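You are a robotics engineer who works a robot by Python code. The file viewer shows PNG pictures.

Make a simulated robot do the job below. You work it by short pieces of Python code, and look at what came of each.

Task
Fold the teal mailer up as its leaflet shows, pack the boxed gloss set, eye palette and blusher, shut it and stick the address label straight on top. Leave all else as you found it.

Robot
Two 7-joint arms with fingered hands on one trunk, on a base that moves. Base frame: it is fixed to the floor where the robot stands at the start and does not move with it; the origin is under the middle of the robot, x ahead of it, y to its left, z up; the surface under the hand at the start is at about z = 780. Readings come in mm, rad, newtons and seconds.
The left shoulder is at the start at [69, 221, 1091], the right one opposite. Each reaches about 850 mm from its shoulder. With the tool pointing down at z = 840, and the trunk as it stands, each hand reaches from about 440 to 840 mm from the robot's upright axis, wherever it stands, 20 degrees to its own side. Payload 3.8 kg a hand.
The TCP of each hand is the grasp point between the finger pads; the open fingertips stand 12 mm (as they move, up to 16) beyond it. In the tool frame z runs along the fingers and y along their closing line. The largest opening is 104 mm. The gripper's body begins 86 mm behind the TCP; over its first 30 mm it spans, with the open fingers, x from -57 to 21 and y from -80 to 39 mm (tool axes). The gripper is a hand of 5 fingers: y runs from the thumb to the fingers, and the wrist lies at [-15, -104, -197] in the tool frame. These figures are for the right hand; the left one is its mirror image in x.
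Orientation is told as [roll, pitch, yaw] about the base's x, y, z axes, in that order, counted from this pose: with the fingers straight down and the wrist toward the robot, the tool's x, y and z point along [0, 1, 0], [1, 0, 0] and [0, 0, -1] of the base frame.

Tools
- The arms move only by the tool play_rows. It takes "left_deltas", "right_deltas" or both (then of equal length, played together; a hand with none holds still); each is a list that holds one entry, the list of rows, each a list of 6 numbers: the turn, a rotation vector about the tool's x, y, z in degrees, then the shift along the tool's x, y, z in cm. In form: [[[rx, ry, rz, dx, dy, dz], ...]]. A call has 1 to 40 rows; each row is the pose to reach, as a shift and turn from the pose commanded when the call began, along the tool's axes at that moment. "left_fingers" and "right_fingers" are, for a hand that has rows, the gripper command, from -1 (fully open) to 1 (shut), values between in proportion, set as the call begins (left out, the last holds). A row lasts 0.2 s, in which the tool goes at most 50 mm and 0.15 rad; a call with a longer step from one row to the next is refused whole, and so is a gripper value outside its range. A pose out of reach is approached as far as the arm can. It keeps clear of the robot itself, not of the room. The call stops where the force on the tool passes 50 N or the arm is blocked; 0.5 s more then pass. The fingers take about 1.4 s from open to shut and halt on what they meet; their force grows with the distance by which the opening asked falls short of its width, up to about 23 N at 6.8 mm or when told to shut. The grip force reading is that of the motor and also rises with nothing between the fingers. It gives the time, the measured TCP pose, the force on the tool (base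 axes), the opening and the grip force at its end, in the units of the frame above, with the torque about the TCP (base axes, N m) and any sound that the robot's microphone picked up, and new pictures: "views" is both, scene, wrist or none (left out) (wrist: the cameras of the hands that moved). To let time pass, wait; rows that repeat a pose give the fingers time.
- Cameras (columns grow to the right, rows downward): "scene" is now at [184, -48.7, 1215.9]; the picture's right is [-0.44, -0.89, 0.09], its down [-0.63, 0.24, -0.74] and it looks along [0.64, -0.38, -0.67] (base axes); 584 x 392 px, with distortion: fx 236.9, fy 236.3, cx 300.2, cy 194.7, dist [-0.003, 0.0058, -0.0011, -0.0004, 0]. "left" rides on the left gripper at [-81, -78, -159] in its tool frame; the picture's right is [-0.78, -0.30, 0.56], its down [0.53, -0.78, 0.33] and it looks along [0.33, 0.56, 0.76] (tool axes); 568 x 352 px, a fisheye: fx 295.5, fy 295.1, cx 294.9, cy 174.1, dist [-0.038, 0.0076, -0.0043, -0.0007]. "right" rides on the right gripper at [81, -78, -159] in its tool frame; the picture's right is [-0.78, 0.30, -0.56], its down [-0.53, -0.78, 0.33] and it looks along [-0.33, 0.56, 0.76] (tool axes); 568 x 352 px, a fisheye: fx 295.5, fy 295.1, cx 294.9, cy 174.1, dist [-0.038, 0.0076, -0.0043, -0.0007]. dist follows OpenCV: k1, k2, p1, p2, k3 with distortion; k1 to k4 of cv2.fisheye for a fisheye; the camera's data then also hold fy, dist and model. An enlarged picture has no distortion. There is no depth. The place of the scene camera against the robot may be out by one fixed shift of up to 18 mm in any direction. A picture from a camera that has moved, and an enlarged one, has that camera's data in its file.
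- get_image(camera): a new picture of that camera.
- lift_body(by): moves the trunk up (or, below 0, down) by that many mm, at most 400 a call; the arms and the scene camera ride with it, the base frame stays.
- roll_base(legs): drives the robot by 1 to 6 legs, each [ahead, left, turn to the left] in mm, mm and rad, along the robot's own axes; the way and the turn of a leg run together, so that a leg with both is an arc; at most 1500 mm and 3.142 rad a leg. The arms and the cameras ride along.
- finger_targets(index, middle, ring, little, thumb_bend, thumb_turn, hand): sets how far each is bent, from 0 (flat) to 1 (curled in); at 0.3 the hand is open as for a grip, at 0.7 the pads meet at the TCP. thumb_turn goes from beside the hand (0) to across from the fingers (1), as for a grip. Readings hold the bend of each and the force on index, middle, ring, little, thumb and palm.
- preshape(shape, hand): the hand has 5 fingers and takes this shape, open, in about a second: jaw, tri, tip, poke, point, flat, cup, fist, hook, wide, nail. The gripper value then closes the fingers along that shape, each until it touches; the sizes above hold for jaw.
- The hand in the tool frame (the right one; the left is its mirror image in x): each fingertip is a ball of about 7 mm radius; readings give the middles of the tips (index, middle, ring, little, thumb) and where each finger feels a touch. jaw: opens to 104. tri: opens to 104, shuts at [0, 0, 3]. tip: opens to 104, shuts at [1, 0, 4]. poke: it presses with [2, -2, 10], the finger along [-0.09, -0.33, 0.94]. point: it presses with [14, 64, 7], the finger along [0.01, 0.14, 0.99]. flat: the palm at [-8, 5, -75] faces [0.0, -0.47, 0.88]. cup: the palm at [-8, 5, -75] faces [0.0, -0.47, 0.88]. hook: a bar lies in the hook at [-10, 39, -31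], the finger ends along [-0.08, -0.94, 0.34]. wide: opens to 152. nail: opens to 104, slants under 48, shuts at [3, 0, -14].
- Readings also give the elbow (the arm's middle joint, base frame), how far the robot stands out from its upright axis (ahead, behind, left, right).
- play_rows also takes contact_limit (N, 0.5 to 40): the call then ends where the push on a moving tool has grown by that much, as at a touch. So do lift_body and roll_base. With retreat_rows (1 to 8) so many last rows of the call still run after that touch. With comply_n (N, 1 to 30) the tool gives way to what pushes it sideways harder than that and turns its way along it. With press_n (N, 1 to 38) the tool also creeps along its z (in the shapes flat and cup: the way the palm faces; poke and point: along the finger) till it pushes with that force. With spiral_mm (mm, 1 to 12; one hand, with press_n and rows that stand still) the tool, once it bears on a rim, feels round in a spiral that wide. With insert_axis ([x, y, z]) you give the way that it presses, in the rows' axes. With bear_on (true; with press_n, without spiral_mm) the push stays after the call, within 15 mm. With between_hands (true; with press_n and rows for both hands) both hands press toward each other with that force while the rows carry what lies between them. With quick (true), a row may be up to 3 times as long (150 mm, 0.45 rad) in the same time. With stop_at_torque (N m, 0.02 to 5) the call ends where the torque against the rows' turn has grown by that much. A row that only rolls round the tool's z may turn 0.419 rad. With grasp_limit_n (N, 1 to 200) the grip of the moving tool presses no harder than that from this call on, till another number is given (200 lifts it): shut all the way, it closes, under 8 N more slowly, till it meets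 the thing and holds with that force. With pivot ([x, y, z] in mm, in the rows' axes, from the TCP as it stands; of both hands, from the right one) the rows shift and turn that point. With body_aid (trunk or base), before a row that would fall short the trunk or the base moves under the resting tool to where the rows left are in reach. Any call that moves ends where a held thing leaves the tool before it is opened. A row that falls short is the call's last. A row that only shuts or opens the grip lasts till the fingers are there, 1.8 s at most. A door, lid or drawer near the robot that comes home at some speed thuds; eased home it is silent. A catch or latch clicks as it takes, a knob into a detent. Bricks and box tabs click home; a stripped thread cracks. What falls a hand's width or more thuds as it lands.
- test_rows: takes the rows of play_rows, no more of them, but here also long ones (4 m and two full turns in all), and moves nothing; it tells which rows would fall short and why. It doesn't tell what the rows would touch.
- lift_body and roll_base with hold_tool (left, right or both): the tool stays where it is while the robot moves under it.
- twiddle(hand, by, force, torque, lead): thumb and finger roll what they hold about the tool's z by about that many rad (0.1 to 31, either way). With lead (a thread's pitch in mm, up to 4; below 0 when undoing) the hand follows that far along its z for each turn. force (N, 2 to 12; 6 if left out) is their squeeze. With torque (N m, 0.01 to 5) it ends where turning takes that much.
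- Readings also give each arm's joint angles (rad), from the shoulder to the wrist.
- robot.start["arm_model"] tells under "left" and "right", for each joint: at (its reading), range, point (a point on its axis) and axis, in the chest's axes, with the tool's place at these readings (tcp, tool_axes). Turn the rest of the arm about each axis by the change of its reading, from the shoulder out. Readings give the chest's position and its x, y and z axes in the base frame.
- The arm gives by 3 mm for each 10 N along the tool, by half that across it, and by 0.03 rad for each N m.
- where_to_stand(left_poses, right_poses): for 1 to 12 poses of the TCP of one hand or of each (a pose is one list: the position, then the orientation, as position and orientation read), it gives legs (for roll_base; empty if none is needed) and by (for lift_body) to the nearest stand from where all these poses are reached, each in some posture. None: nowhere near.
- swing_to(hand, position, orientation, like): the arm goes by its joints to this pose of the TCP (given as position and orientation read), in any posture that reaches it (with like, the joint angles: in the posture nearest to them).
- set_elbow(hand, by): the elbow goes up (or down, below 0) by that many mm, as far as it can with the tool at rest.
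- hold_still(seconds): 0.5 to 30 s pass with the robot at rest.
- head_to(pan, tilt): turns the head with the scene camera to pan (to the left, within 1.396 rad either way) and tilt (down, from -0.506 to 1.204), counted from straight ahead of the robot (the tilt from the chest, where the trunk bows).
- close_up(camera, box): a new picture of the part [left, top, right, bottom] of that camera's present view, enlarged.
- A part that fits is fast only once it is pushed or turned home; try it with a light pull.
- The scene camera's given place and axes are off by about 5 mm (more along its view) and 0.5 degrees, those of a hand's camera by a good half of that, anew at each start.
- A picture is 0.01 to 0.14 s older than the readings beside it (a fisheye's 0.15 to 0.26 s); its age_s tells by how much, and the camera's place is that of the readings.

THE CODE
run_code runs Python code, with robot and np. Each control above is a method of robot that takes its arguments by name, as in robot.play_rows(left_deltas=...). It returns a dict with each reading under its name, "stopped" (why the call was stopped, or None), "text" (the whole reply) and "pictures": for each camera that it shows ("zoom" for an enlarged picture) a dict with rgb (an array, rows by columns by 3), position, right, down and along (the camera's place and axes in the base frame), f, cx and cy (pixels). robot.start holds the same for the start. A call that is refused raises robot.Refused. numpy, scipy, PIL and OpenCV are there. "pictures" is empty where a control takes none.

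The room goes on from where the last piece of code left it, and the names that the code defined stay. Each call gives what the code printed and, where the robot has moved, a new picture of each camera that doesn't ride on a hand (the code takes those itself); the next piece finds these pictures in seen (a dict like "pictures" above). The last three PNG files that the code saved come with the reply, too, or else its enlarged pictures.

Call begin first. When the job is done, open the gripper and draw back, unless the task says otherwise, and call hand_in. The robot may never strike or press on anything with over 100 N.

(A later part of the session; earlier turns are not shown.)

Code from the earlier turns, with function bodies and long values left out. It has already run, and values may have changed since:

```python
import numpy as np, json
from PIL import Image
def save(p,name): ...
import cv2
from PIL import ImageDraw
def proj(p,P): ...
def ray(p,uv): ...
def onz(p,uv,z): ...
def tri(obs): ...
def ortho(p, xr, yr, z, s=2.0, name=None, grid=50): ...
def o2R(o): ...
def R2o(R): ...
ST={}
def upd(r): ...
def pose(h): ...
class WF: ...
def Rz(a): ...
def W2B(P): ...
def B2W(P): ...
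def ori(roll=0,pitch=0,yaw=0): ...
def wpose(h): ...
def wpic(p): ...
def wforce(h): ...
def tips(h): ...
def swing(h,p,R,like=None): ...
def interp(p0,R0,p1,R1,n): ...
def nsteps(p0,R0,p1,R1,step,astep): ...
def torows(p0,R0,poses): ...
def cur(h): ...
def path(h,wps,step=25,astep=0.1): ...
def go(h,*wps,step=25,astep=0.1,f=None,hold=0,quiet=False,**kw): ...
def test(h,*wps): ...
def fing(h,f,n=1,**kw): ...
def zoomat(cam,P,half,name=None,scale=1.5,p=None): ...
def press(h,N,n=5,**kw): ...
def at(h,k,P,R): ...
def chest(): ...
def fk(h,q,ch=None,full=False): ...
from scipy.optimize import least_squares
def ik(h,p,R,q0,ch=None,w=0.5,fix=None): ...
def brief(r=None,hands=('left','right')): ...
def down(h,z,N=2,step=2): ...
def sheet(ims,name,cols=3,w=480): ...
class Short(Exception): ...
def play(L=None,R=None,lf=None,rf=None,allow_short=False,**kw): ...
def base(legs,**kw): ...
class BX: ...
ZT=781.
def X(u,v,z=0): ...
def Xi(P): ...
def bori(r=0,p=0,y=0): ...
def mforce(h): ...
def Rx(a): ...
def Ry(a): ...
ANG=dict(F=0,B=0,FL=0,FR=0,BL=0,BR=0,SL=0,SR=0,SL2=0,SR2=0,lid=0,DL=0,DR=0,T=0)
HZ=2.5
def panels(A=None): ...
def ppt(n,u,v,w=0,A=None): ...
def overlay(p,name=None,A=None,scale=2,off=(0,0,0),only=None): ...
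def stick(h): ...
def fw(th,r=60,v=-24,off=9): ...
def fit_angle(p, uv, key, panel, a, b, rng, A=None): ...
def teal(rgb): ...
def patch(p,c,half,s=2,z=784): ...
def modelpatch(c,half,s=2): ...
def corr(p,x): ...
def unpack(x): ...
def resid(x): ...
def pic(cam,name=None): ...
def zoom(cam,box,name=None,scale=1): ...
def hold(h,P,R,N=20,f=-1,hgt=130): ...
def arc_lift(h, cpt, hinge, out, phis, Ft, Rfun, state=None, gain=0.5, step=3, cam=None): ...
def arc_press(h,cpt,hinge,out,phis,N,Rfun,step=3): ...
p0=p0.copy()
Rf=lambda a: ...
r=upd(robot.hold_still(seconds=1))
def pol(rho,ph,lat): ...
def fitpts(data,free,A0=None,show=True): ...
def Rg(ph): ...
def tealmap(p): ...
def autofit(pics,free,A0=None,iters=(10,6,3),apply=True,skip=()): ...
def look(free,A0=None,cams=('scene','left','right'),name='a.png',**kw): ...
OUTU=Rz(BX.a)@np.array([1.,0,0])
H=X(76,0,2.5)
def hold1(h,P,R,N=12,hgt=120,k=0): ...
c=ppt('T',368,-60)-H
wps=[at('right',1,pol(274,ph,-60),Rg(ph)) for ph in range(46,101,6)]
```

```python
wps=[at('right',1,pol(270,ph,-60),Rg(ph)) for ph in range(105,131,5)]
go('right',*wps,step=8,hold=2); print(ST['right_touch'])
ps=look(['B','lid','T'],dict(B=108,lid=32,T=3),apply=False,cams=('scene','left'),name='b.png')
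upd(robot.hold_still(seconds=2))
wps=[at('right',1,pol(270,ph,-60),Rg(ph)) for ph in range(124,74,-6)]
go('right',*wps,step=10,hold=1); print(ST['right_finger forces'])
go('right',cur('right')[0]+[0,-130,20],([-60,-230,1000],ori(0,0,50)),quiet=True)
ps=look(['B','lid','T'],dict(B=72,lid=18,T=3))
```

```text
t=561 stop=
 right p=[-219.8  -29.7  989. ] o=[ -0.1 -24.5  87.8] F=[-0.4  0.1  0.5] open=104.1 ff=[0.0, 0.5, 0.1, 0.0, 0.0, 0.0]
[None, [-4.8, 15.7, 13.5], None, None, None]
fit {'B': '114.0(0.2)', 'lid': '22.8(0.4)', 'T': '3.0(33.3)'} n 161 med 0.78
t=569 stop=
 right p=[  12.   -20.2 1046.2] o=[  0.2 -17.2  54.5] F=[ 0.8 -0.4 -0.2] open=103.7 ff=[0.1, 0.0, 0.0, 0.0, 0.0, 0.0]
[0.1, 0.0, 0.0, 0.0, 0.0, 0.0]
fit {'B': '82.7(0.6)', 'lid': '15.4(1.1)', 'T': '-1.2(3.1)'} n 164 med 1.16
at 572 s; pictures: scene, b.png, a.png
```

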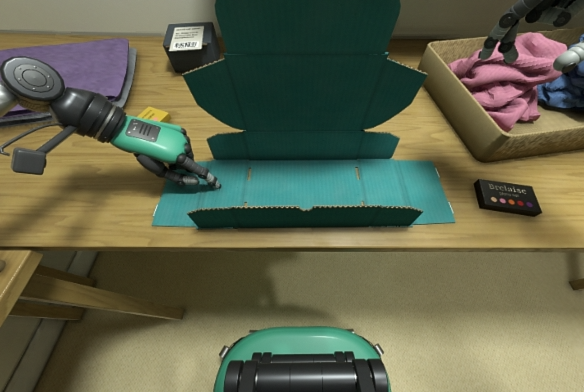

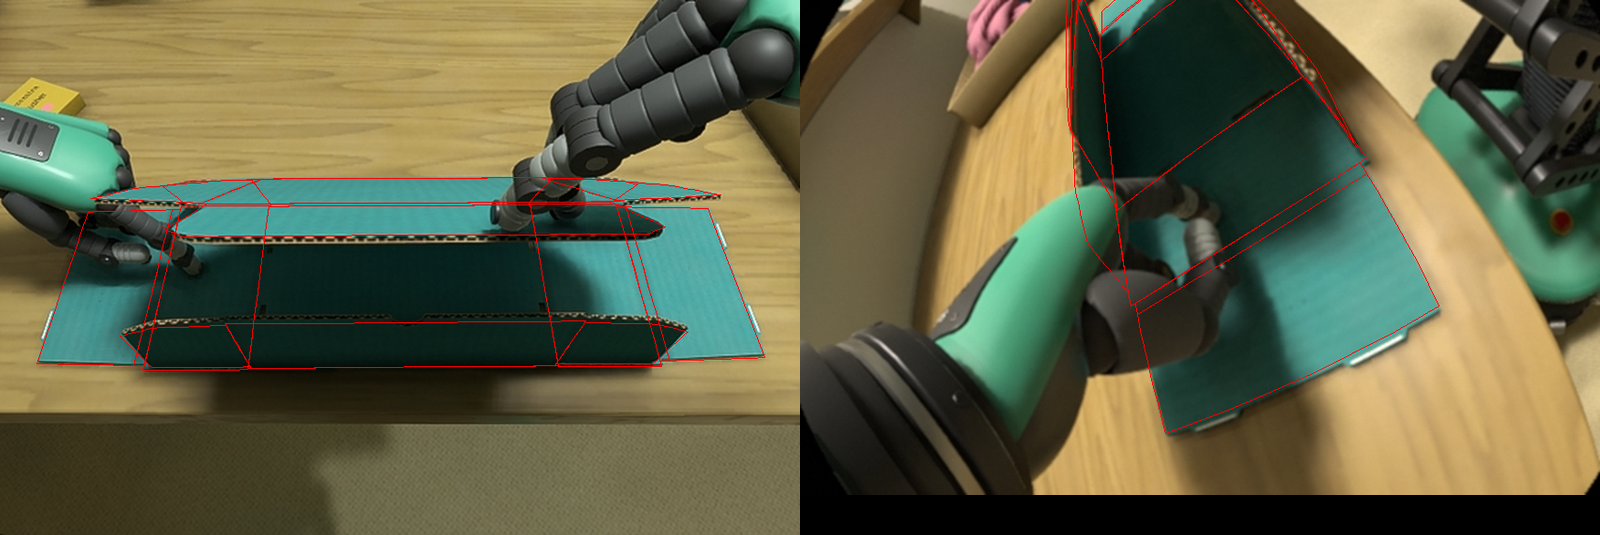

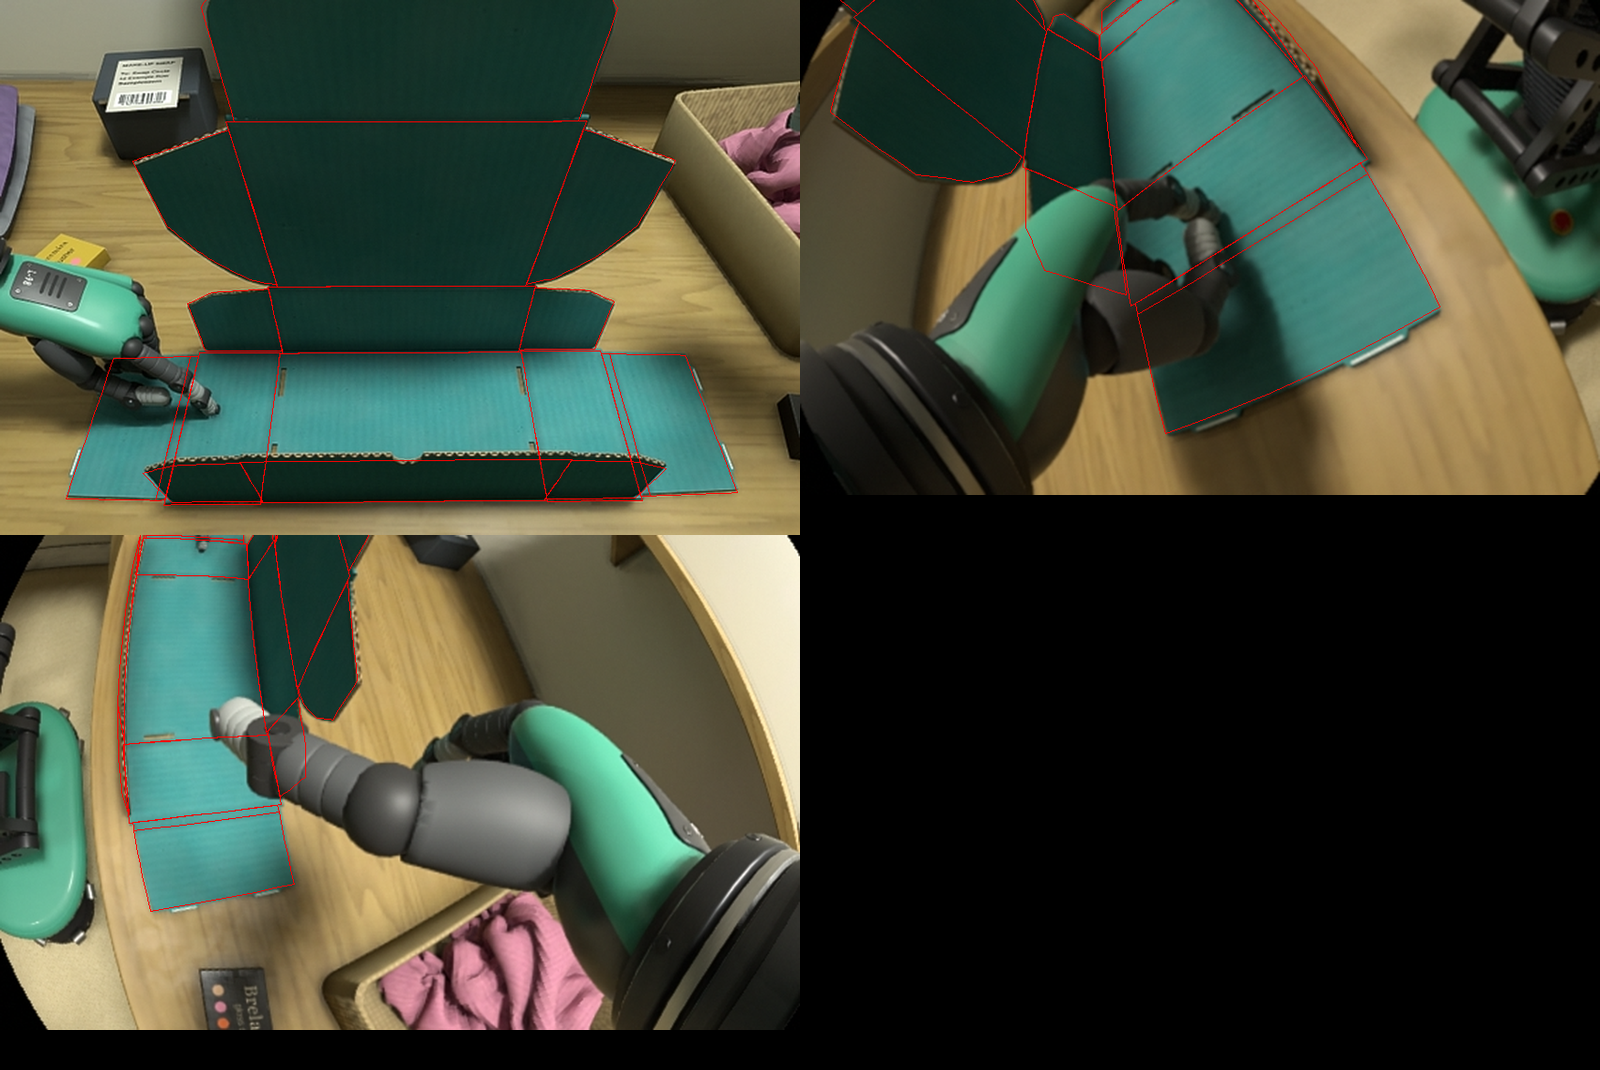

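```python
ANG['T']=2; ANG['B']=82; ANG['lid']=14
stick('right'); upd(robot.hold_still(seconds=1)); print(ST['right_fingertips'])
RR=bori(0,15,103)
def bw(th,r=60,v=-85,off=9): 
    t=np.radians(th); return X(76+r*np.cos(t)+off*np.sin(t),v,HZ+r*np.sin(t)-off*np.cos(t))
pre=[at('right',0,X(110,-215,170),bori(0,15,85)),at('right',0,X(112,-150,80),RR),at('right',0,X(108,-85,62),RR)]
wps=[at('right',0,bw(t),RR) for t in (80,90,100,110,117,124)]
t=test('right',*pre,*wps)
if 'every row' in t['text']:
    go('right',*pre,step=15)
    go('right',*wps,step=4,hold=3); print(mforce('right'),Xi(tips('right')[0]),ST['right_fingertips'][0],ST['right_touch'][0])
    ps=look(['B','lid'],dict(B=122,lid=16),apply=False,name='b.png')
```

```text
[[12.1, 93.3, -22.1], [-10.4, -7.9, -56.8], [-25.4, -10.2, -62.0], [-36.6, -9.4, -66.4], [18.7, 30.8, -26.6]] [0.01, 1.0, 1.0, 1.0, 0.99, 0.87]
[[11.4, 96.6, -25.3], [-10.4, -7.9, -56.8], [-25.4, -10.2, -62.0], [-36.6, -9.4, -66.4], [18.7, 30.8, -26.6]]
every row is in reach
right fingertips at the last pose, as now bent (base frame): [[586.0, -260.0, 839.0], [605.0, -353.0, 897.0], [620.0, -355.0, 903.0], [632.0, -353.0, 907.0], [578.0, -323.0, 858.0]]
t=581 stop=
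 right p=[  29.8 -130.9  845.7] o=[ -0.2  15.  103. ] F=[ 0.5 -0.3  0. ] open=51.1 ff=[0.1, 0.0, 0.1, 0.0, 0.0, 0.1]
t=585 stop=
 right p=[ -27.6 -131.8  839.9] o=[ -0.2  15.  102.7] F=[ 2.  -1.3 -1.5] open=56.8 ff=[1.8, 0.0, 0.1, 0.1, 0.1, 0.0]
[ 1.32 -0.35  0.03] [ 42.07666734 -78.82450501  64.3634193 ] [19.0, 102.8, -33.3] [24.0, 110.3, -34.7]
fit {'B': '121.2(0.4)', 'lid': '14.1(0.9)'} n 108 med 1.23
at 585 s; pictures: scene, b.png
```

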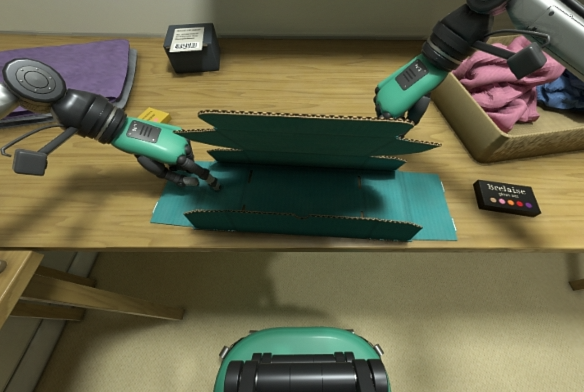

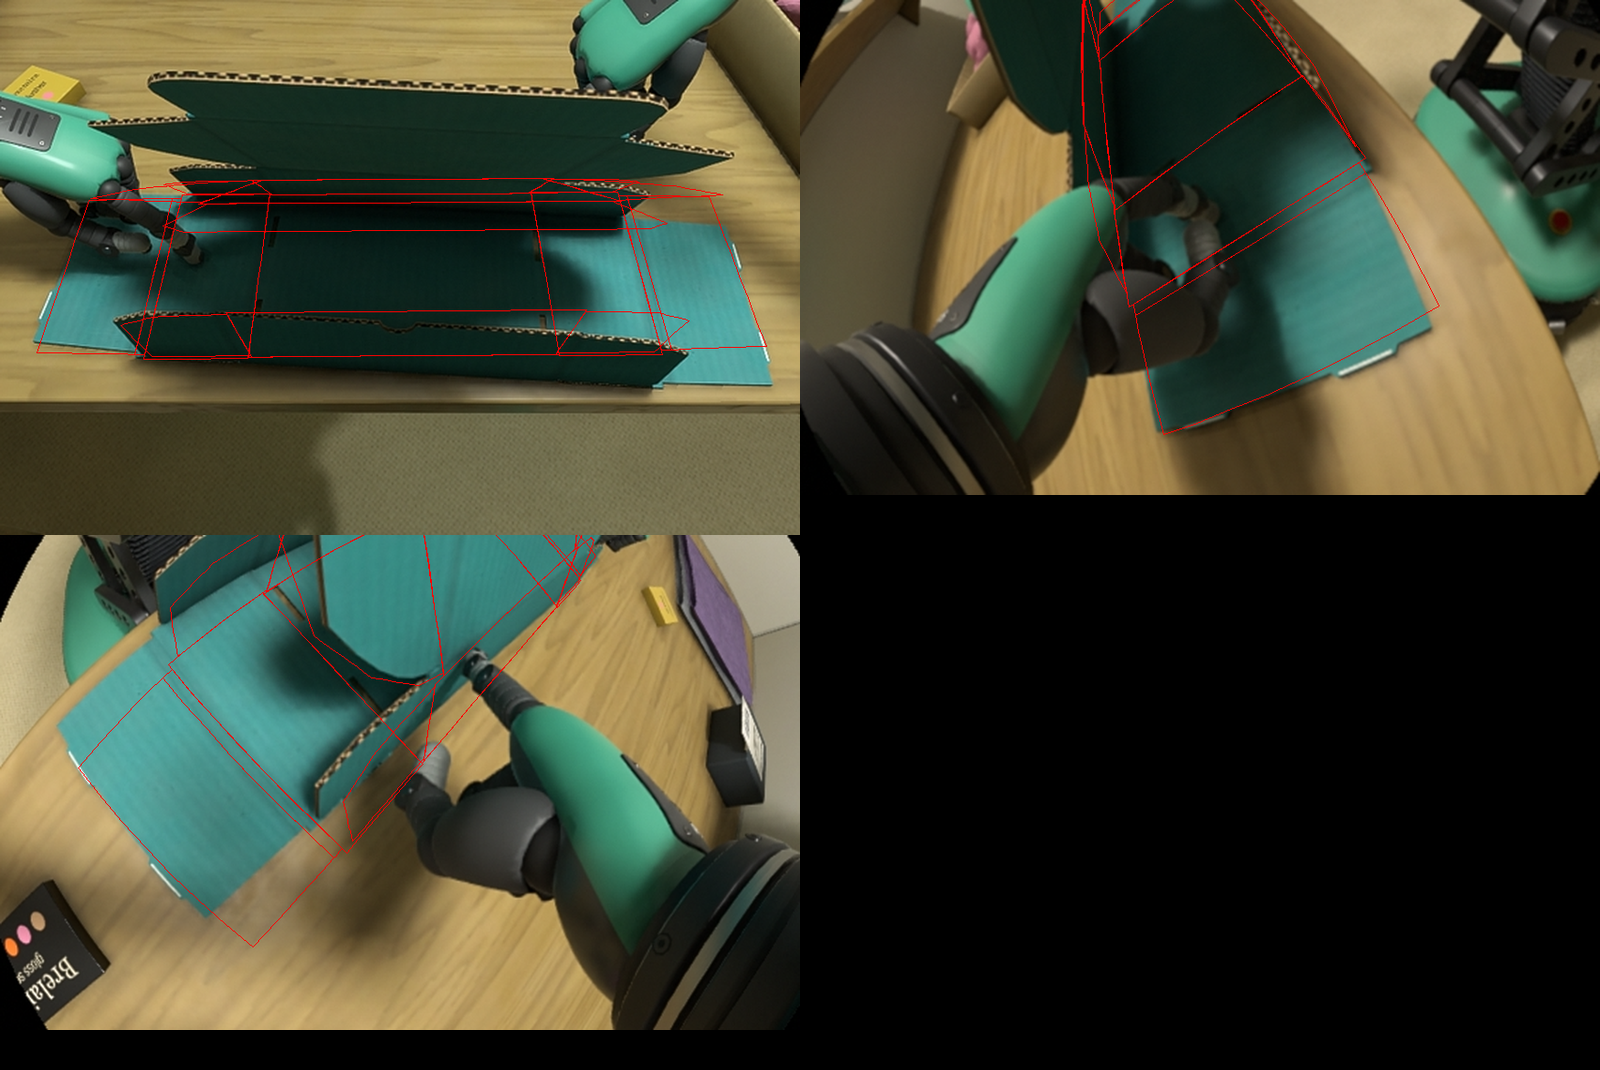

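```python
go('right',at('right',0,X(85,-85,66),RR),at('right',0,X(108,-110,70),RR),at('right',0,X(112,-160,85),RR),at('right',0,X(100,-230,190),bori(0,10,70)),([-60,-230,1000],ori(0,0,45)),step=15)
BX.a=np.radians(-3.5); BX.u=-123
ps=look(['u','v','a','B','lid'],dict(B=82,lid=14),iters=(14,8,5,3))
```

```text
t=591 stop=
 right p=[ -60.9 -230.9 1003.3] o=[-0.1 -0.2 44.8] F=[0.1 0.  0.2] open=50.8 ff=[0.0, 0.1, 0.1, 0.0, 0.0, 0.1]
fit {'u': '-122.9(0.2)', 'v': '48.9(0.2)', 'a': '-4.2(0.1)', 'B': '85.0(0.7)', 'lid': '9.8(1.1)'} n 201 med 0.58
at 591 s; pictures: scene, a.png
```

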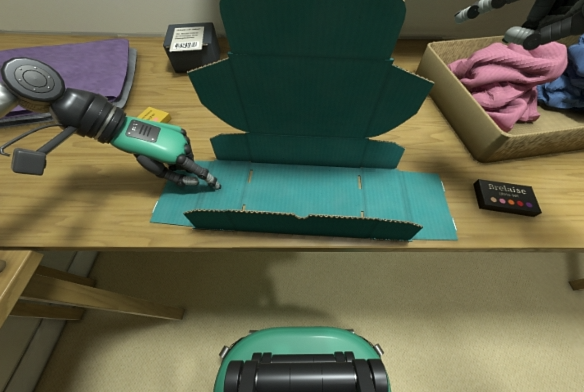

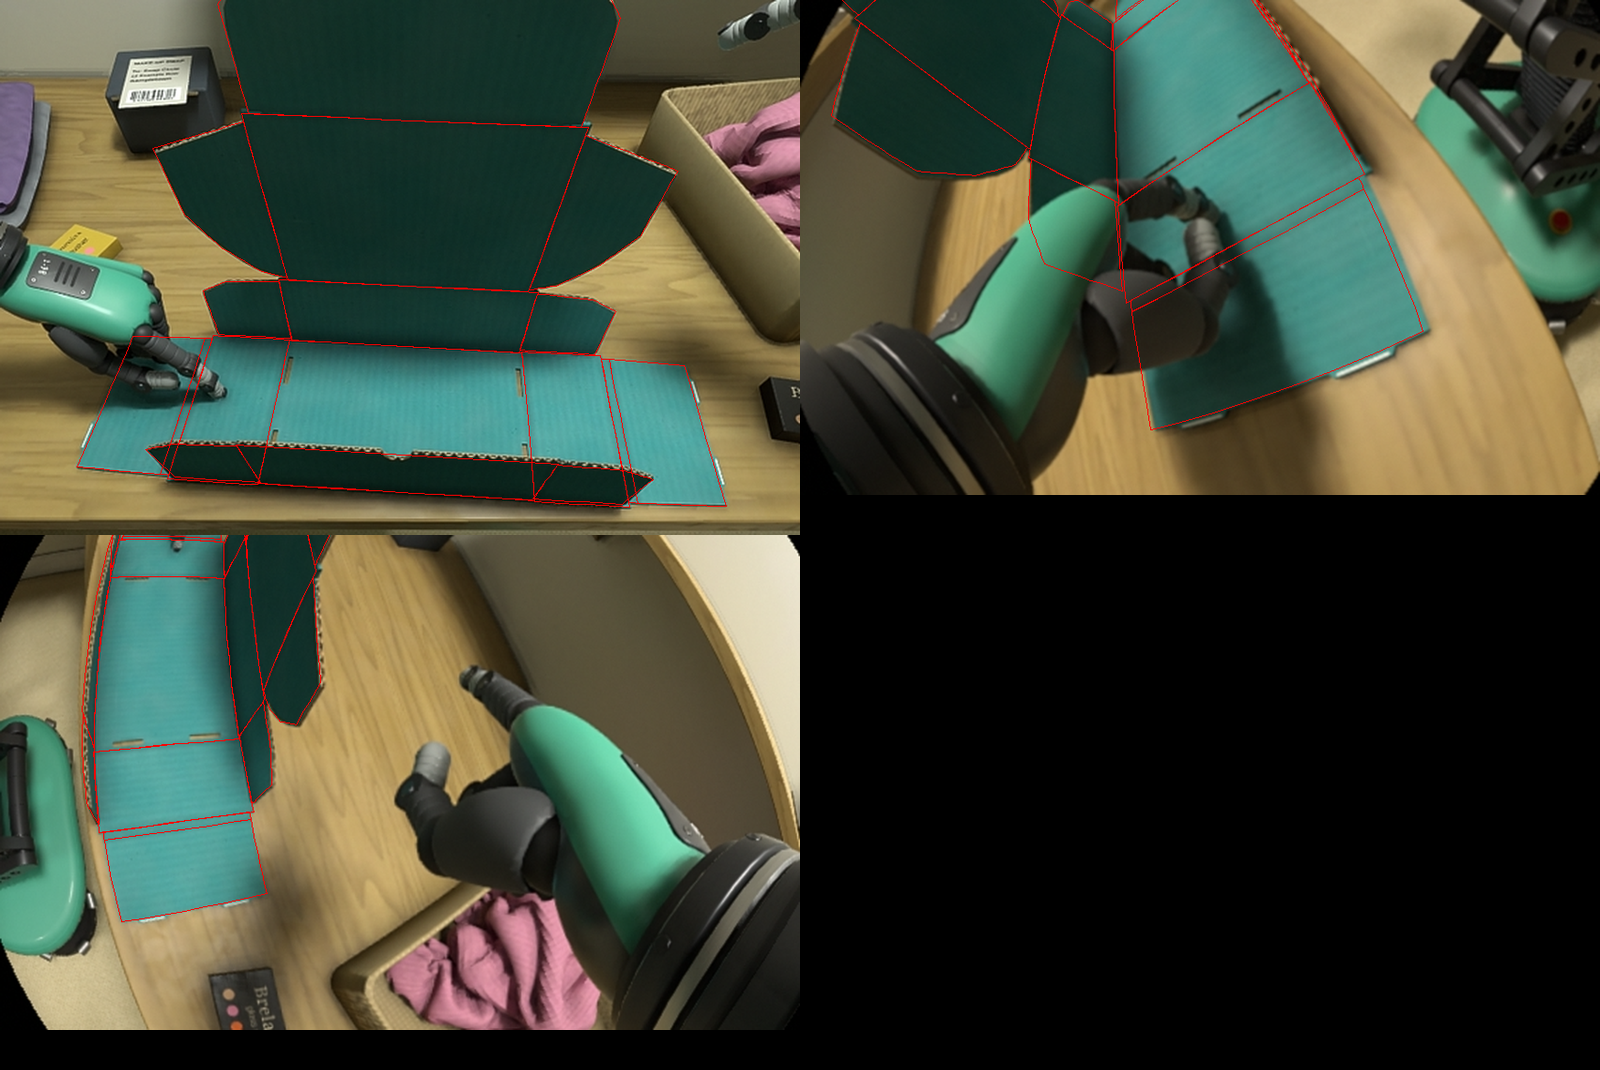

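```python
def onv(p,uv,v):
    o=Xi(p['position']); d=Rz(-BX.a)@ray(p,uv); return o+d*(v-o[1])/d[1]
def sideview(p,v,ur=(-120,140),zr=(-10,200),s=3,name=None):
    us=np.arange(ur[0],ur[1],1/s); zs=np.arange(zr[1],zr[0],-1/s); U,Z=np.meshgrid(us,zs)
    P=np.stack([U,np.full_like(U,v),Z],-1)@Rz(BX.a).T+np.array([BX.u,BX.v,ZT]); uv=proj(p,P).astype(np.float32)
    I=Image.fromarray(cv2.remap(np.asarray(p['rgb']).astype(np.uint8),uv[...,0],uv[...,1],cv2.INTER_CUBIC)); d=ImageDraw.Draw(I)
    for u in list(range(-100,141,20)):
        d.text(((u-ur[0])*s,2),str(u),fill=(255,255,0))
        for z in range(0,int(zr[1]),20): d.ellipse([(u-ur[0])*s-1,(zr[1]-z)*s-1,(u-ur[0])*s+1,(zr[1]-z)*s+1],fill=(255,255,0))
    for u in(-76,76): d.line([(u-ur[0])*s,0,(u-ur[0])*s,I.height],fill=(255,0,0))
    if name: I.save(name)
    return I
go('right',(X(60,-250,110),bori(0,-10,65)),hold=2); upd(robot.hold_still(seconds=0.5))
p=pic('right'); print(Xi(p['position']))
z1=zoomat('right',X(-76,-183,35),55,p=p); z2=zoomat('right',X(76,-183,35),55,p=p)
sheet([sideview(z1,-183,(-120,-30),(-10,90),7),sideview(z2,-183,(30,120),(-10,90),7)],'a.png',2,630); save(p,'b.png')
```

```text
t=592 stop=
 right p=[ -81.9 -206.6  893.1] o=[ -0.2 -10.2  60.6] F=[ 0.  -0.1  0.7] open=50.8 ff=[0.3, 0.1, 0.1, 0.0, 0.0, 0.1]
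[ -60.87005028 -313.01747956  256.15272595]
at 593 s; pictures: scene, a.png, b.png
```

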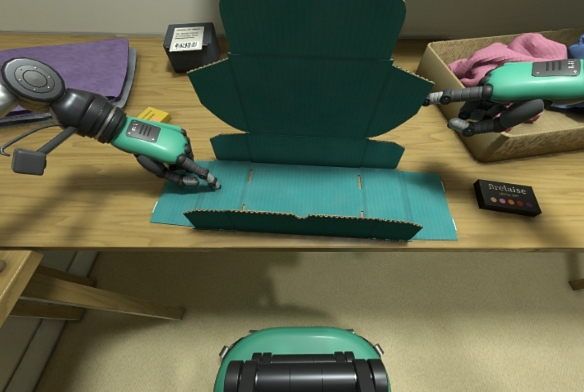

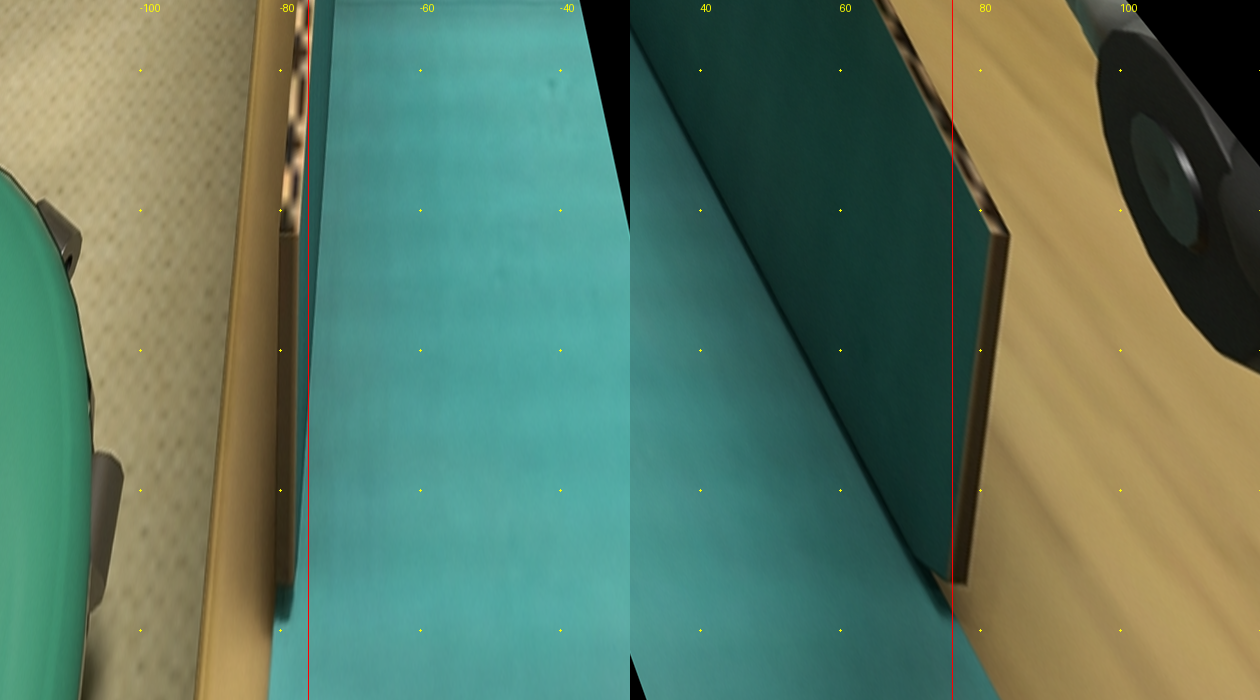

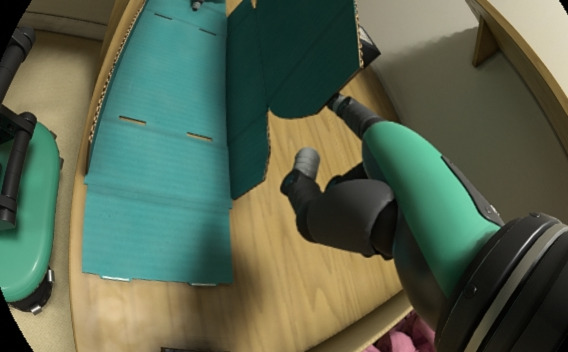

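```python
ANG.update(F=90.5,B=82.5,lid=13)
OUTU=Rz(BX.a)@np.array([1.,0,0]); H=X(76,0,2.5)
go('right',cur('right')[0]+[10,-40,20],quiet=True)
press('left',20,bear_on=True)
upd(robot.finger_targets(index=0.05,hand='right')); upd(robot.hold_still(seconds=0.5)); print(ST['right_fingertips'][0])
RR=bori(0,0,88)
pre=[at('right',0,pol(266,82,-200),RR),at('right',0,pol(266,84,-65),RR)]
wps=[at('right',0,pol(266,ph,-65),RR) for ph in range(90,139,4)]
t=test('right',*pre,*wps[::3])
if 'every row' in t['text']:
    go('right',*pre,step=20,quiet=True)
    go('right',*wps,step=10,hold=2); print(ST['right_touch'][0],mforce('right'))
    ps=look(['B','lid'],dict(B=121,lid=24),apply=False,cams=('scene','left'),name='b.png')
    upd(robot.hold_still(seconds=2))
    go('right',*wps[::-1],pre[1],pre[0],step=14,quiet=True)
    go('right',(X(60,-275,110),bori(0,-10,65)),hold=2); upd(robot.hold_still(seconds=0.5))
    p=pic('right'); z1=zoomat('right',X(-76,-183,35),55,p=p); z2=zoomat('right',X(76,-183,35),55,p=p)
    sheet([sideview(z1,-183,(-120,-30),(-10,90),7),sideview(z2,-183,(30,120),(-10,90),7)],'a.png',2,630)
```

```text
t=595 stop=
 left p=[-91.6 279.5 784.7] o=[ -0.2  -2.5 -88.2] F=[-2.9  2.2 19.5] open=0.0 ff=[19.6, 0.1, 0.0, 0.0, 0.1, 0.0]
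[11.1, 93.0, -19.8]
every row is in reach
right fingertips at the last pose, as now bent (base frame): [[412.0, -186.0, 963.0], [397.0, -287.0, 1000.0], [410.0, -295.0, 1006.0], [421.0, -298.0, 1010.0], [384.0, -241.0, 970.0]]
t=607 stop=
 right p=[-247.  -101.7  943.3] o=[ 0.   0.1 83.9] F=[0.8 0.2 0.6] open=48.1 ff=[0.6, 0.0, 0.0, 0.0, 0.0, 0.1]
[21.4, 93.7, -15.6] [0.3  0.28 0.04]
fit {'B': '125.1(0.2)', 'lid': '12.5(0.5)'} n 177 med 0.54
t=618 stop=
 right p=[ -82.9 -230.9  891.2] o=[ -0.3 -10.1  60.8] F=[ 0.5 -0.1  0.6] open=48.8 ff=[0.0, 0.0, 0.0, 0.0, 0.1, 0.1]
at 619 s; pictures: scene, b.png, a.png
```

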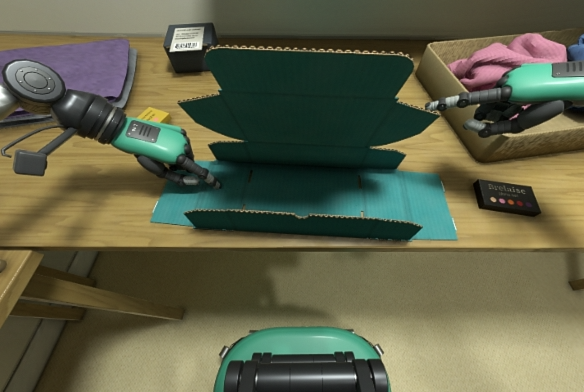

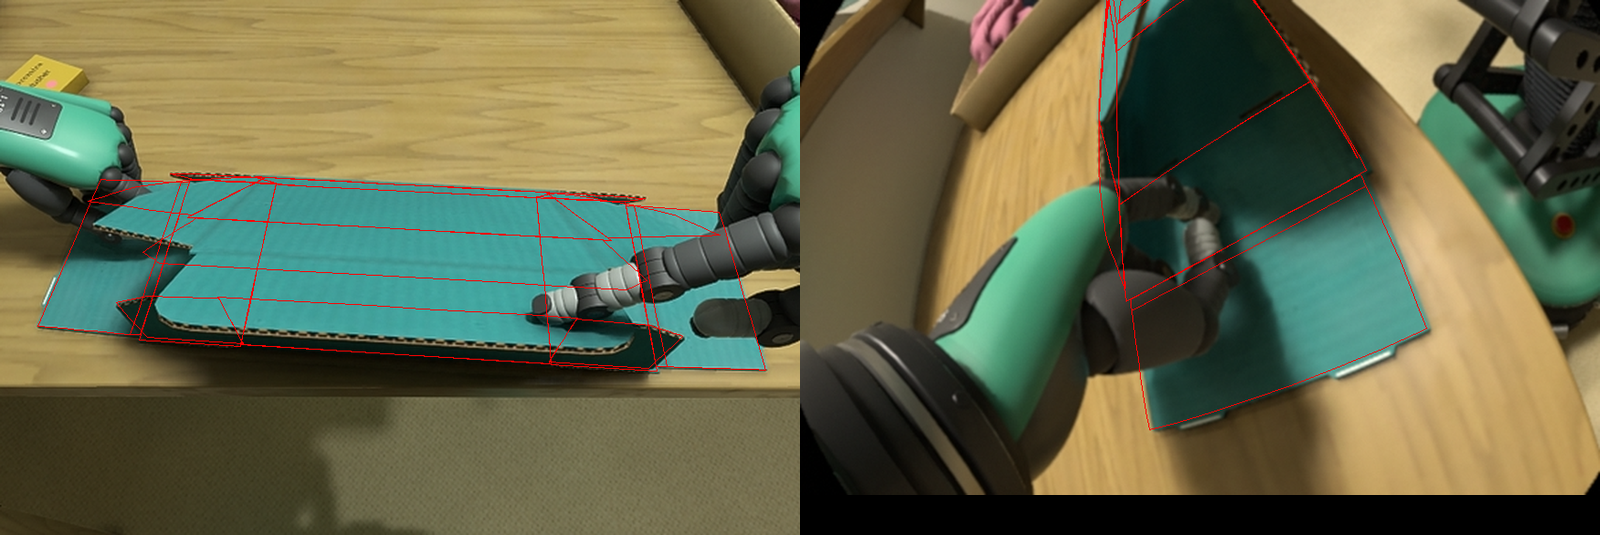

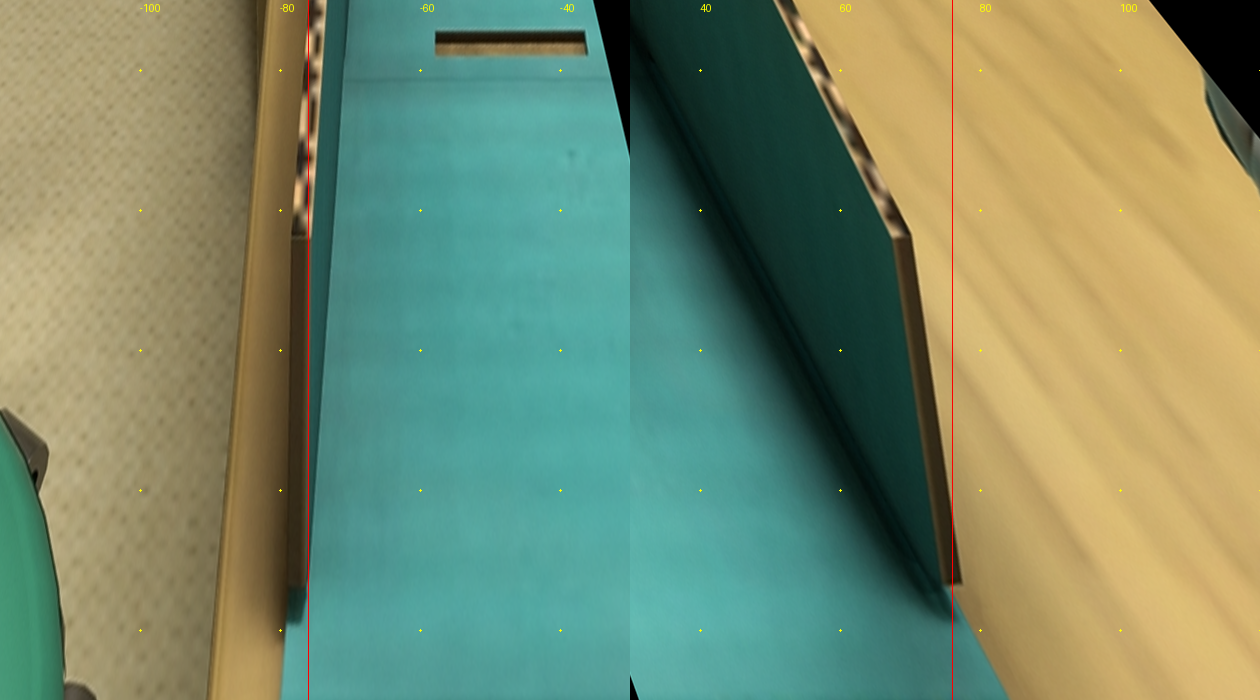

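```python
ANG.update(B=98,lid=13)
go('left',wpose('left')[0]+[0,0,30],wpose('left')[0]+[-10,60,120],quiet=True)
go('right',(X(-60,-260,170),bori(0,0,40)),quiet=True)
base([[-50,25,0]])
upd(robot.preshape(shape='tri',hand='right')); 
go('right',(X(-120,-150,170),bori(0,0,20)),f=0.0,hold=3,quiet=True)
ps=look(['u','v','a','B','lid'],name=None)
RR=bori(0,0,0)
go('right',(X(-77.5,-35,130),RR),(X(-77.5,-35,62),RR),step=15,hold=2)
r=fing('right',1,3,grasp_limit_n=10); brief(r,('right',))
p0,R0=cur('right')
tgt=np.array([-62-77.5,82-35,p0[2]])
go('right',(tgt,ori(0,0,0)),step=6,hold=2)
fing('right',0.1,3)
go('right',cur('right')[0]+[0,0,70],([-170,-130,950],ori(0,0,30)),quiet=True)
BX.u,BX.v,BX.a=-62,82,0
ps=look(['u','v','a','B','lid'])
```

```text
t=623 stop=
 left p=[-103.4  334.4  896.8] o=[ -0.1   0.1 -88. ] F=[-0.4 -0.2 -0.1] open=96.1 ff=[0.0, 0.0, 0.1, 0.0, 0.0, 0.0]
 right p=[-195.2 -208.1  949.7] o=[ 0.3 -0.3 37. ] F=[-0.1  0.5 -0.9] open=48.8 ff=[0.0, 0.0, 0.0, 0.0, 0.0, 0.0]
 EXTRA: right hand out of reach, approached as far as the arm can: row 6 (row 6: joint 4 at its end (1 is at the shoulder); short by 5.0 mm and 0.017 rad)
Traceback (most recent call last):
  File "code63", line 4, in <module>
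    go('right',(X(-60,-260,170),bori(0,0,40)),quiet=True)
    ~~^^^^^^^^^^^^^^^^^^^^^^^^^^^^^^^^^^^^^^^^^^^^^^^^^^^
  File "code9", line 68, in go
    r=play(L=seq,lf=f,**kw) if h=='left' else play(R=seq,rf=f,**kw)
                                              ~~~~^^^^^^^^^^^^^^^^^
  File "code28", line 7, in play
    brief(r); raise Short('short')
              ^^^^^^^^^^^^^^^^^^^^
Short: short
at 623 s; pictures: scene
```

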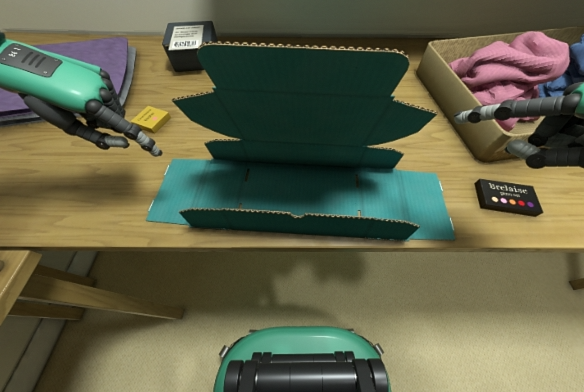

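```python
base([[-110,25,0]])
upd(robot.preshape(shape='tri',hand='right')); 
go('right',(X(-90,-170,170),bori(0,0,20)),f=0.0,hold=3,quiet=True)
ps=look(['u','v','a','B','lid'],name='b.png',iters=(14,8,5,3))
RR=bori(0,0,0)
go('right',(X(-77.5,-35,130),RR),(X(-77.5,-35,62),RR),step=15,hold=2)
r=fing('right',1,3,grasp_limit_n=10); brief(r,('right',))
p0,R0=cur('right')
tgt=np.array([-62-77.5,82-35,p0[2]])
go('right',(tgt,ori(0,0,0)),step=6,hold=2)
fing('right',0.1,3)
go('right',cur('right')[0]+[0,0,70],([-170,-130,950],ori(0,0,30)),quiet=True)
BX.u,BX.v,BX.a=-62,82,0
ps=look(['u','v','a','B','lid'],iters=(14,8,5,3))
```

```text
t=624 stop=
 left p=[-210.3  358.3  895.5] o=[ -0.2  -0.1 -88.1] F=[ 0.4  0.  -0.8] open=96.1 ff=[0.0, 0.1, 0.0, 0.1, 0.0, 0.0]
 right p=[-304.  -184.2  949.8] o=[ 0.5 -0.3 36.8] F=[-0.3  0.  -0.2] open=48.8 ff=[0.0, 0.0, 0.0, 0.0, 0.0, 0.0]
base [-664.2   76.2    0. ] -0.63 [518.0, 355.0, 569.0, 568.0]
fit {'u': '-120.7(0.3)', 'v': '53.9(0.3)', 'a': '-4.7(0.1)', 'B': '98.5(0.8)', 'lid': '13.9(1.3)'} n 241 med 0.60
t=631 stop=
 right p=[-200.1   25.2  841.3] o=[-0.3  0.1 -4.5] F=[-1.4 -0.1 -0.1] open=51.7 ff=[0.0, 0.0, 0.0, 0.0, 0.0, 0.0]
t=634 stop=
 right p=[-199.9   25.1  841.2] o=[-0.3  0.1 -4.5] F=[ 0.3 -0.4 -0.2] open=0.1 ff=[7.0, 2.8, 0.1, 0.0, 9.7, 0.0]
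t=637 stop=
 right p=[-139.1   46.2  842.2] o=[-0.1  0.2 -0. ] F=[1.4 0.2 0.7] open=0.1 ff=[6.8, 4.3, 0.0, 0.1, 10.7, 0.1]
fit {'u': '-73.7(0.3)', 'v': '88.6(0.4)', 'a': '5.8(0.1)', 'B': '93.3(1.1)', 'lid': '19.4(1.6)'} n 231 med 0.82
at 641 s; pictures: scene, b.png, a.png
```

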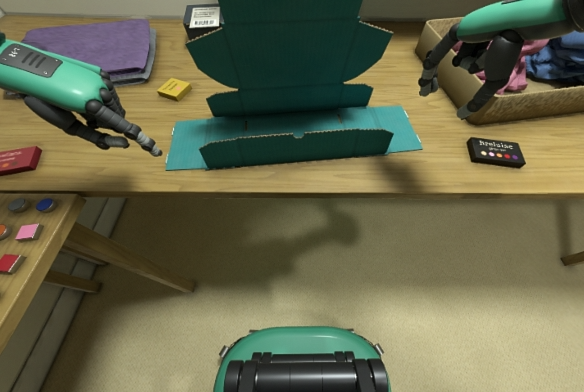

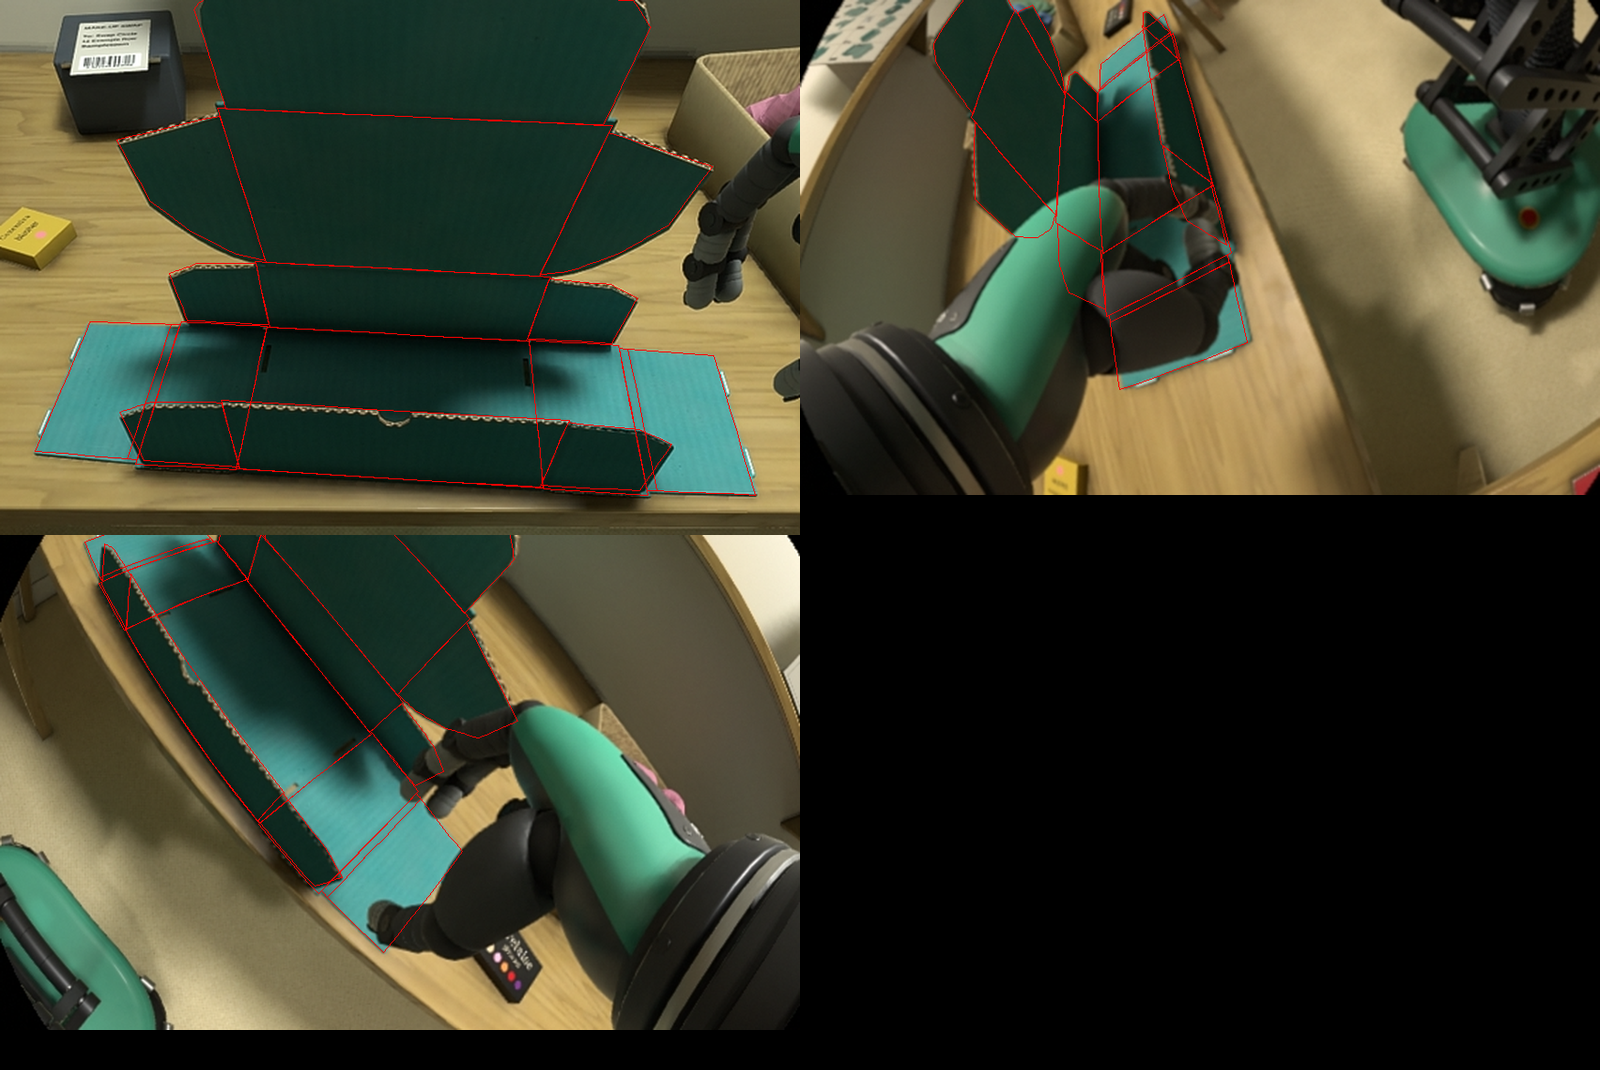

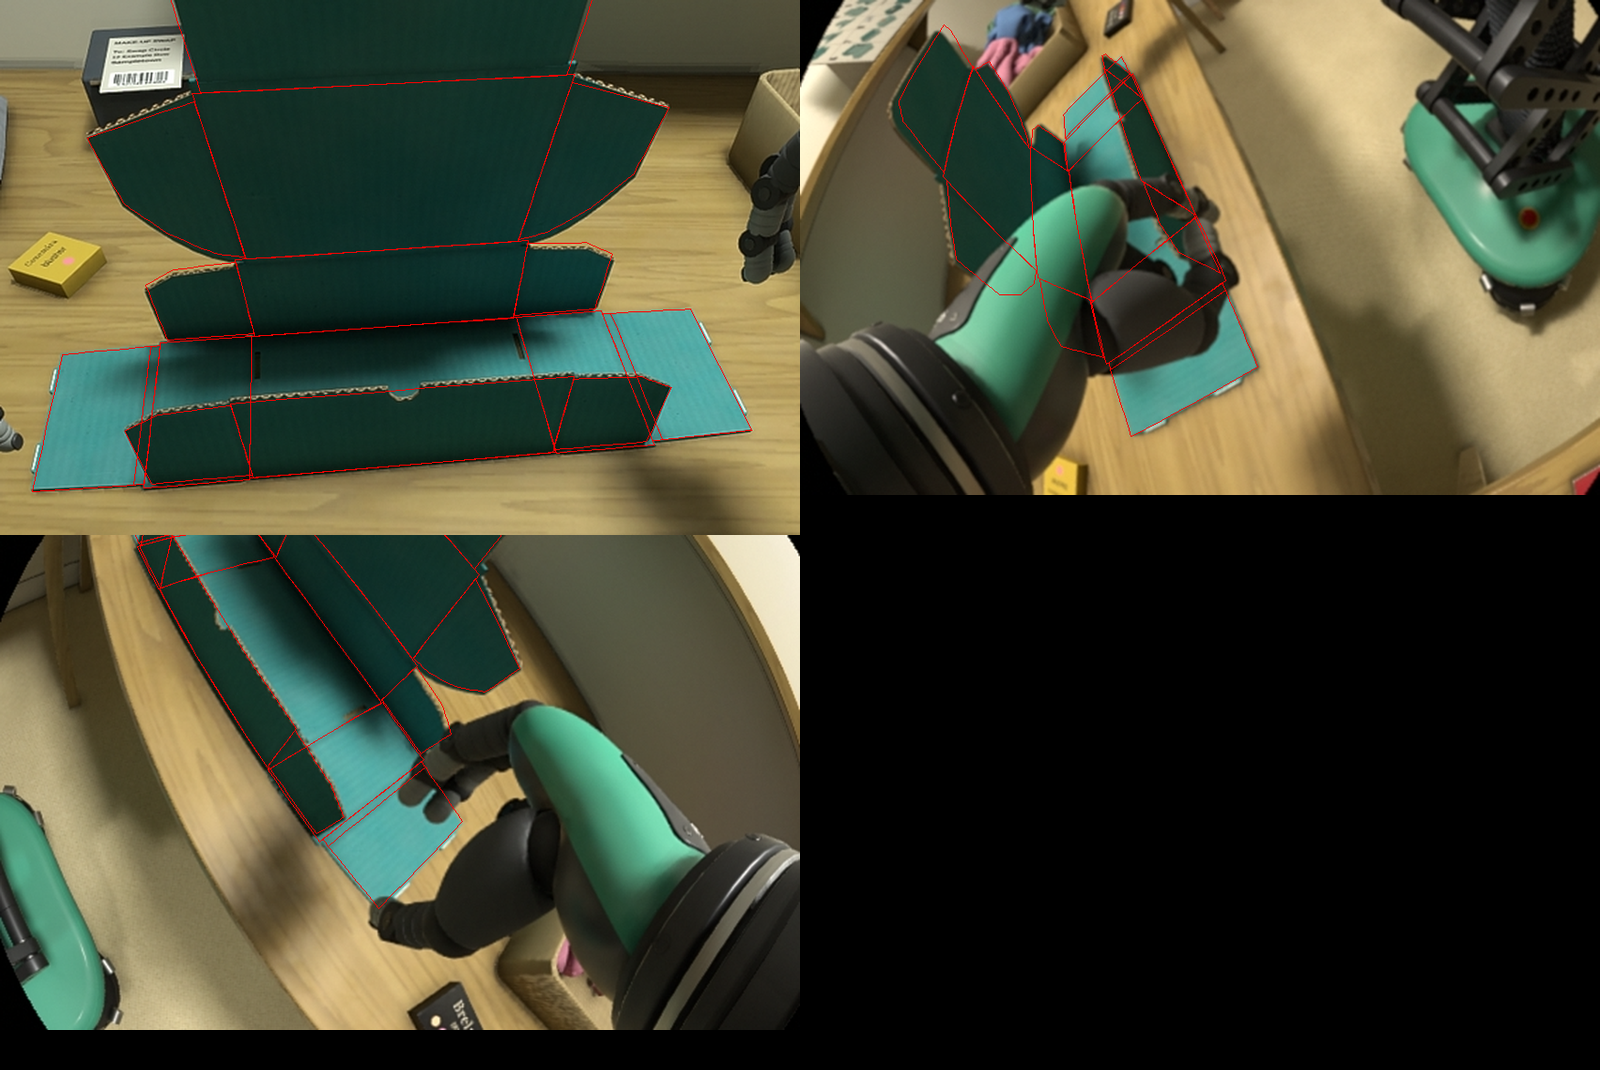

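```python
ANG.update(B=96,lid=14)
def base_to(dist,lat=0,turn=0,**kw):
    x,y,hd=ST['robot x, y, heading']; cur_=B2W([x,y,0]); hw=hd-WF.psi
    tgt=X(-dist,lat); d=Rz(-hw)@(tgt-cur_); dt=BX.a+turn-hw
    legs=[[float(d[0]),float(d[1]),0]]
    if abs(dt)>0.01: legs.append([0,0,float(dt)])
    return base(legs,**kw)
upd(robot.preshape(shape='tip',hand='left'))
go('left',([-190,330,950],ori(0,0,-50)),quiet=True)
base_to(590)
stick('right')
ps=look(['u','v','a'],name=None)
def earpt(side,front,al,r=50,z=22,off=9):
    s=1 if side=='L' else -1; f=-1 if front else 1; t=np.radians(al)
    d=np.array([-f*np.sin(t),s*np.cos(t)]); n=np.array([f*np.cos(t),s*np.sin(t)])
    q=np.array([f*77.5,s*111.5])+r*d+off*n; return X(q[0],q[1],z)
RH=bori(-20,0,-88)
t=test('left',(X(-130,60,190),RH),(X(-15,25,110),RH),(X(0,25,12),RH))
Re=lambda al: bori(0,15,np.interp(al,[0,122],[42,72]))
wps=[at('right',0,earpt('R',True,al),Re(al)) for al in (-12,0,20,40,60,80,100,122)]
t=test('right',at('right',0,earpt('R',True,-20,z=110),Re(0)),*wps)
```

```text
t=646 stop=
 left p=[-217.   332.4  950. ] o=[  0.1   0.  -43.8] F=[ 0.6  0.6 -0.2] open=100.0 ff=[0.0, 0.0, 0.0, 0.1, 0.1, 0.0]
 right p=[-146.1 -122.   948.5] o=[-0.3  0.1 36.7] F=[-0.3  0.1 -0.5] open=45.8 ff=[0.0, 0.1, 0.1, 0.1, 0.0, 0.1]
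base [-660.9   23.2    0. ] 5.79 [562.0, 360.0, 576.0, 564.0]
[[10.5, 82.1, -9.3], [-10.2, -6.7, -58.3], [-24.6, -8.9, -61.9], [-36.7, -10.4, -64.9], [17.7, 31.5, -26.5]] [0.13, 1.0, 1.0, 0.99, 1.0, 0.87]
fit {'u': '-71.5(0.3)', 'v': '88.7(0.3)', 'a': '5.2(0.1)'} n 168 med 0.73
every row is in reach
left fingertips at the last pose, as now bent (base frame): [[604.0, -165.0, 789.0], [636.0, -110.0, 834.0], [655.0, -109.0, 837.0], [668.0, -110.0, 839.0], [618.0, -52.0, 791.0]]
every row is in reach
right fingertips at the last pose, as now bent (base frame): [[564.0, -223.0, 803.0], [549.0, -297.0, 872.0], [562.0, -305.0, 877.0], [572.0, -311.0, 880.0], [537.0, -259.0, 833.0]]
at 649 s; pictures: scene, 535_zoom.png
```

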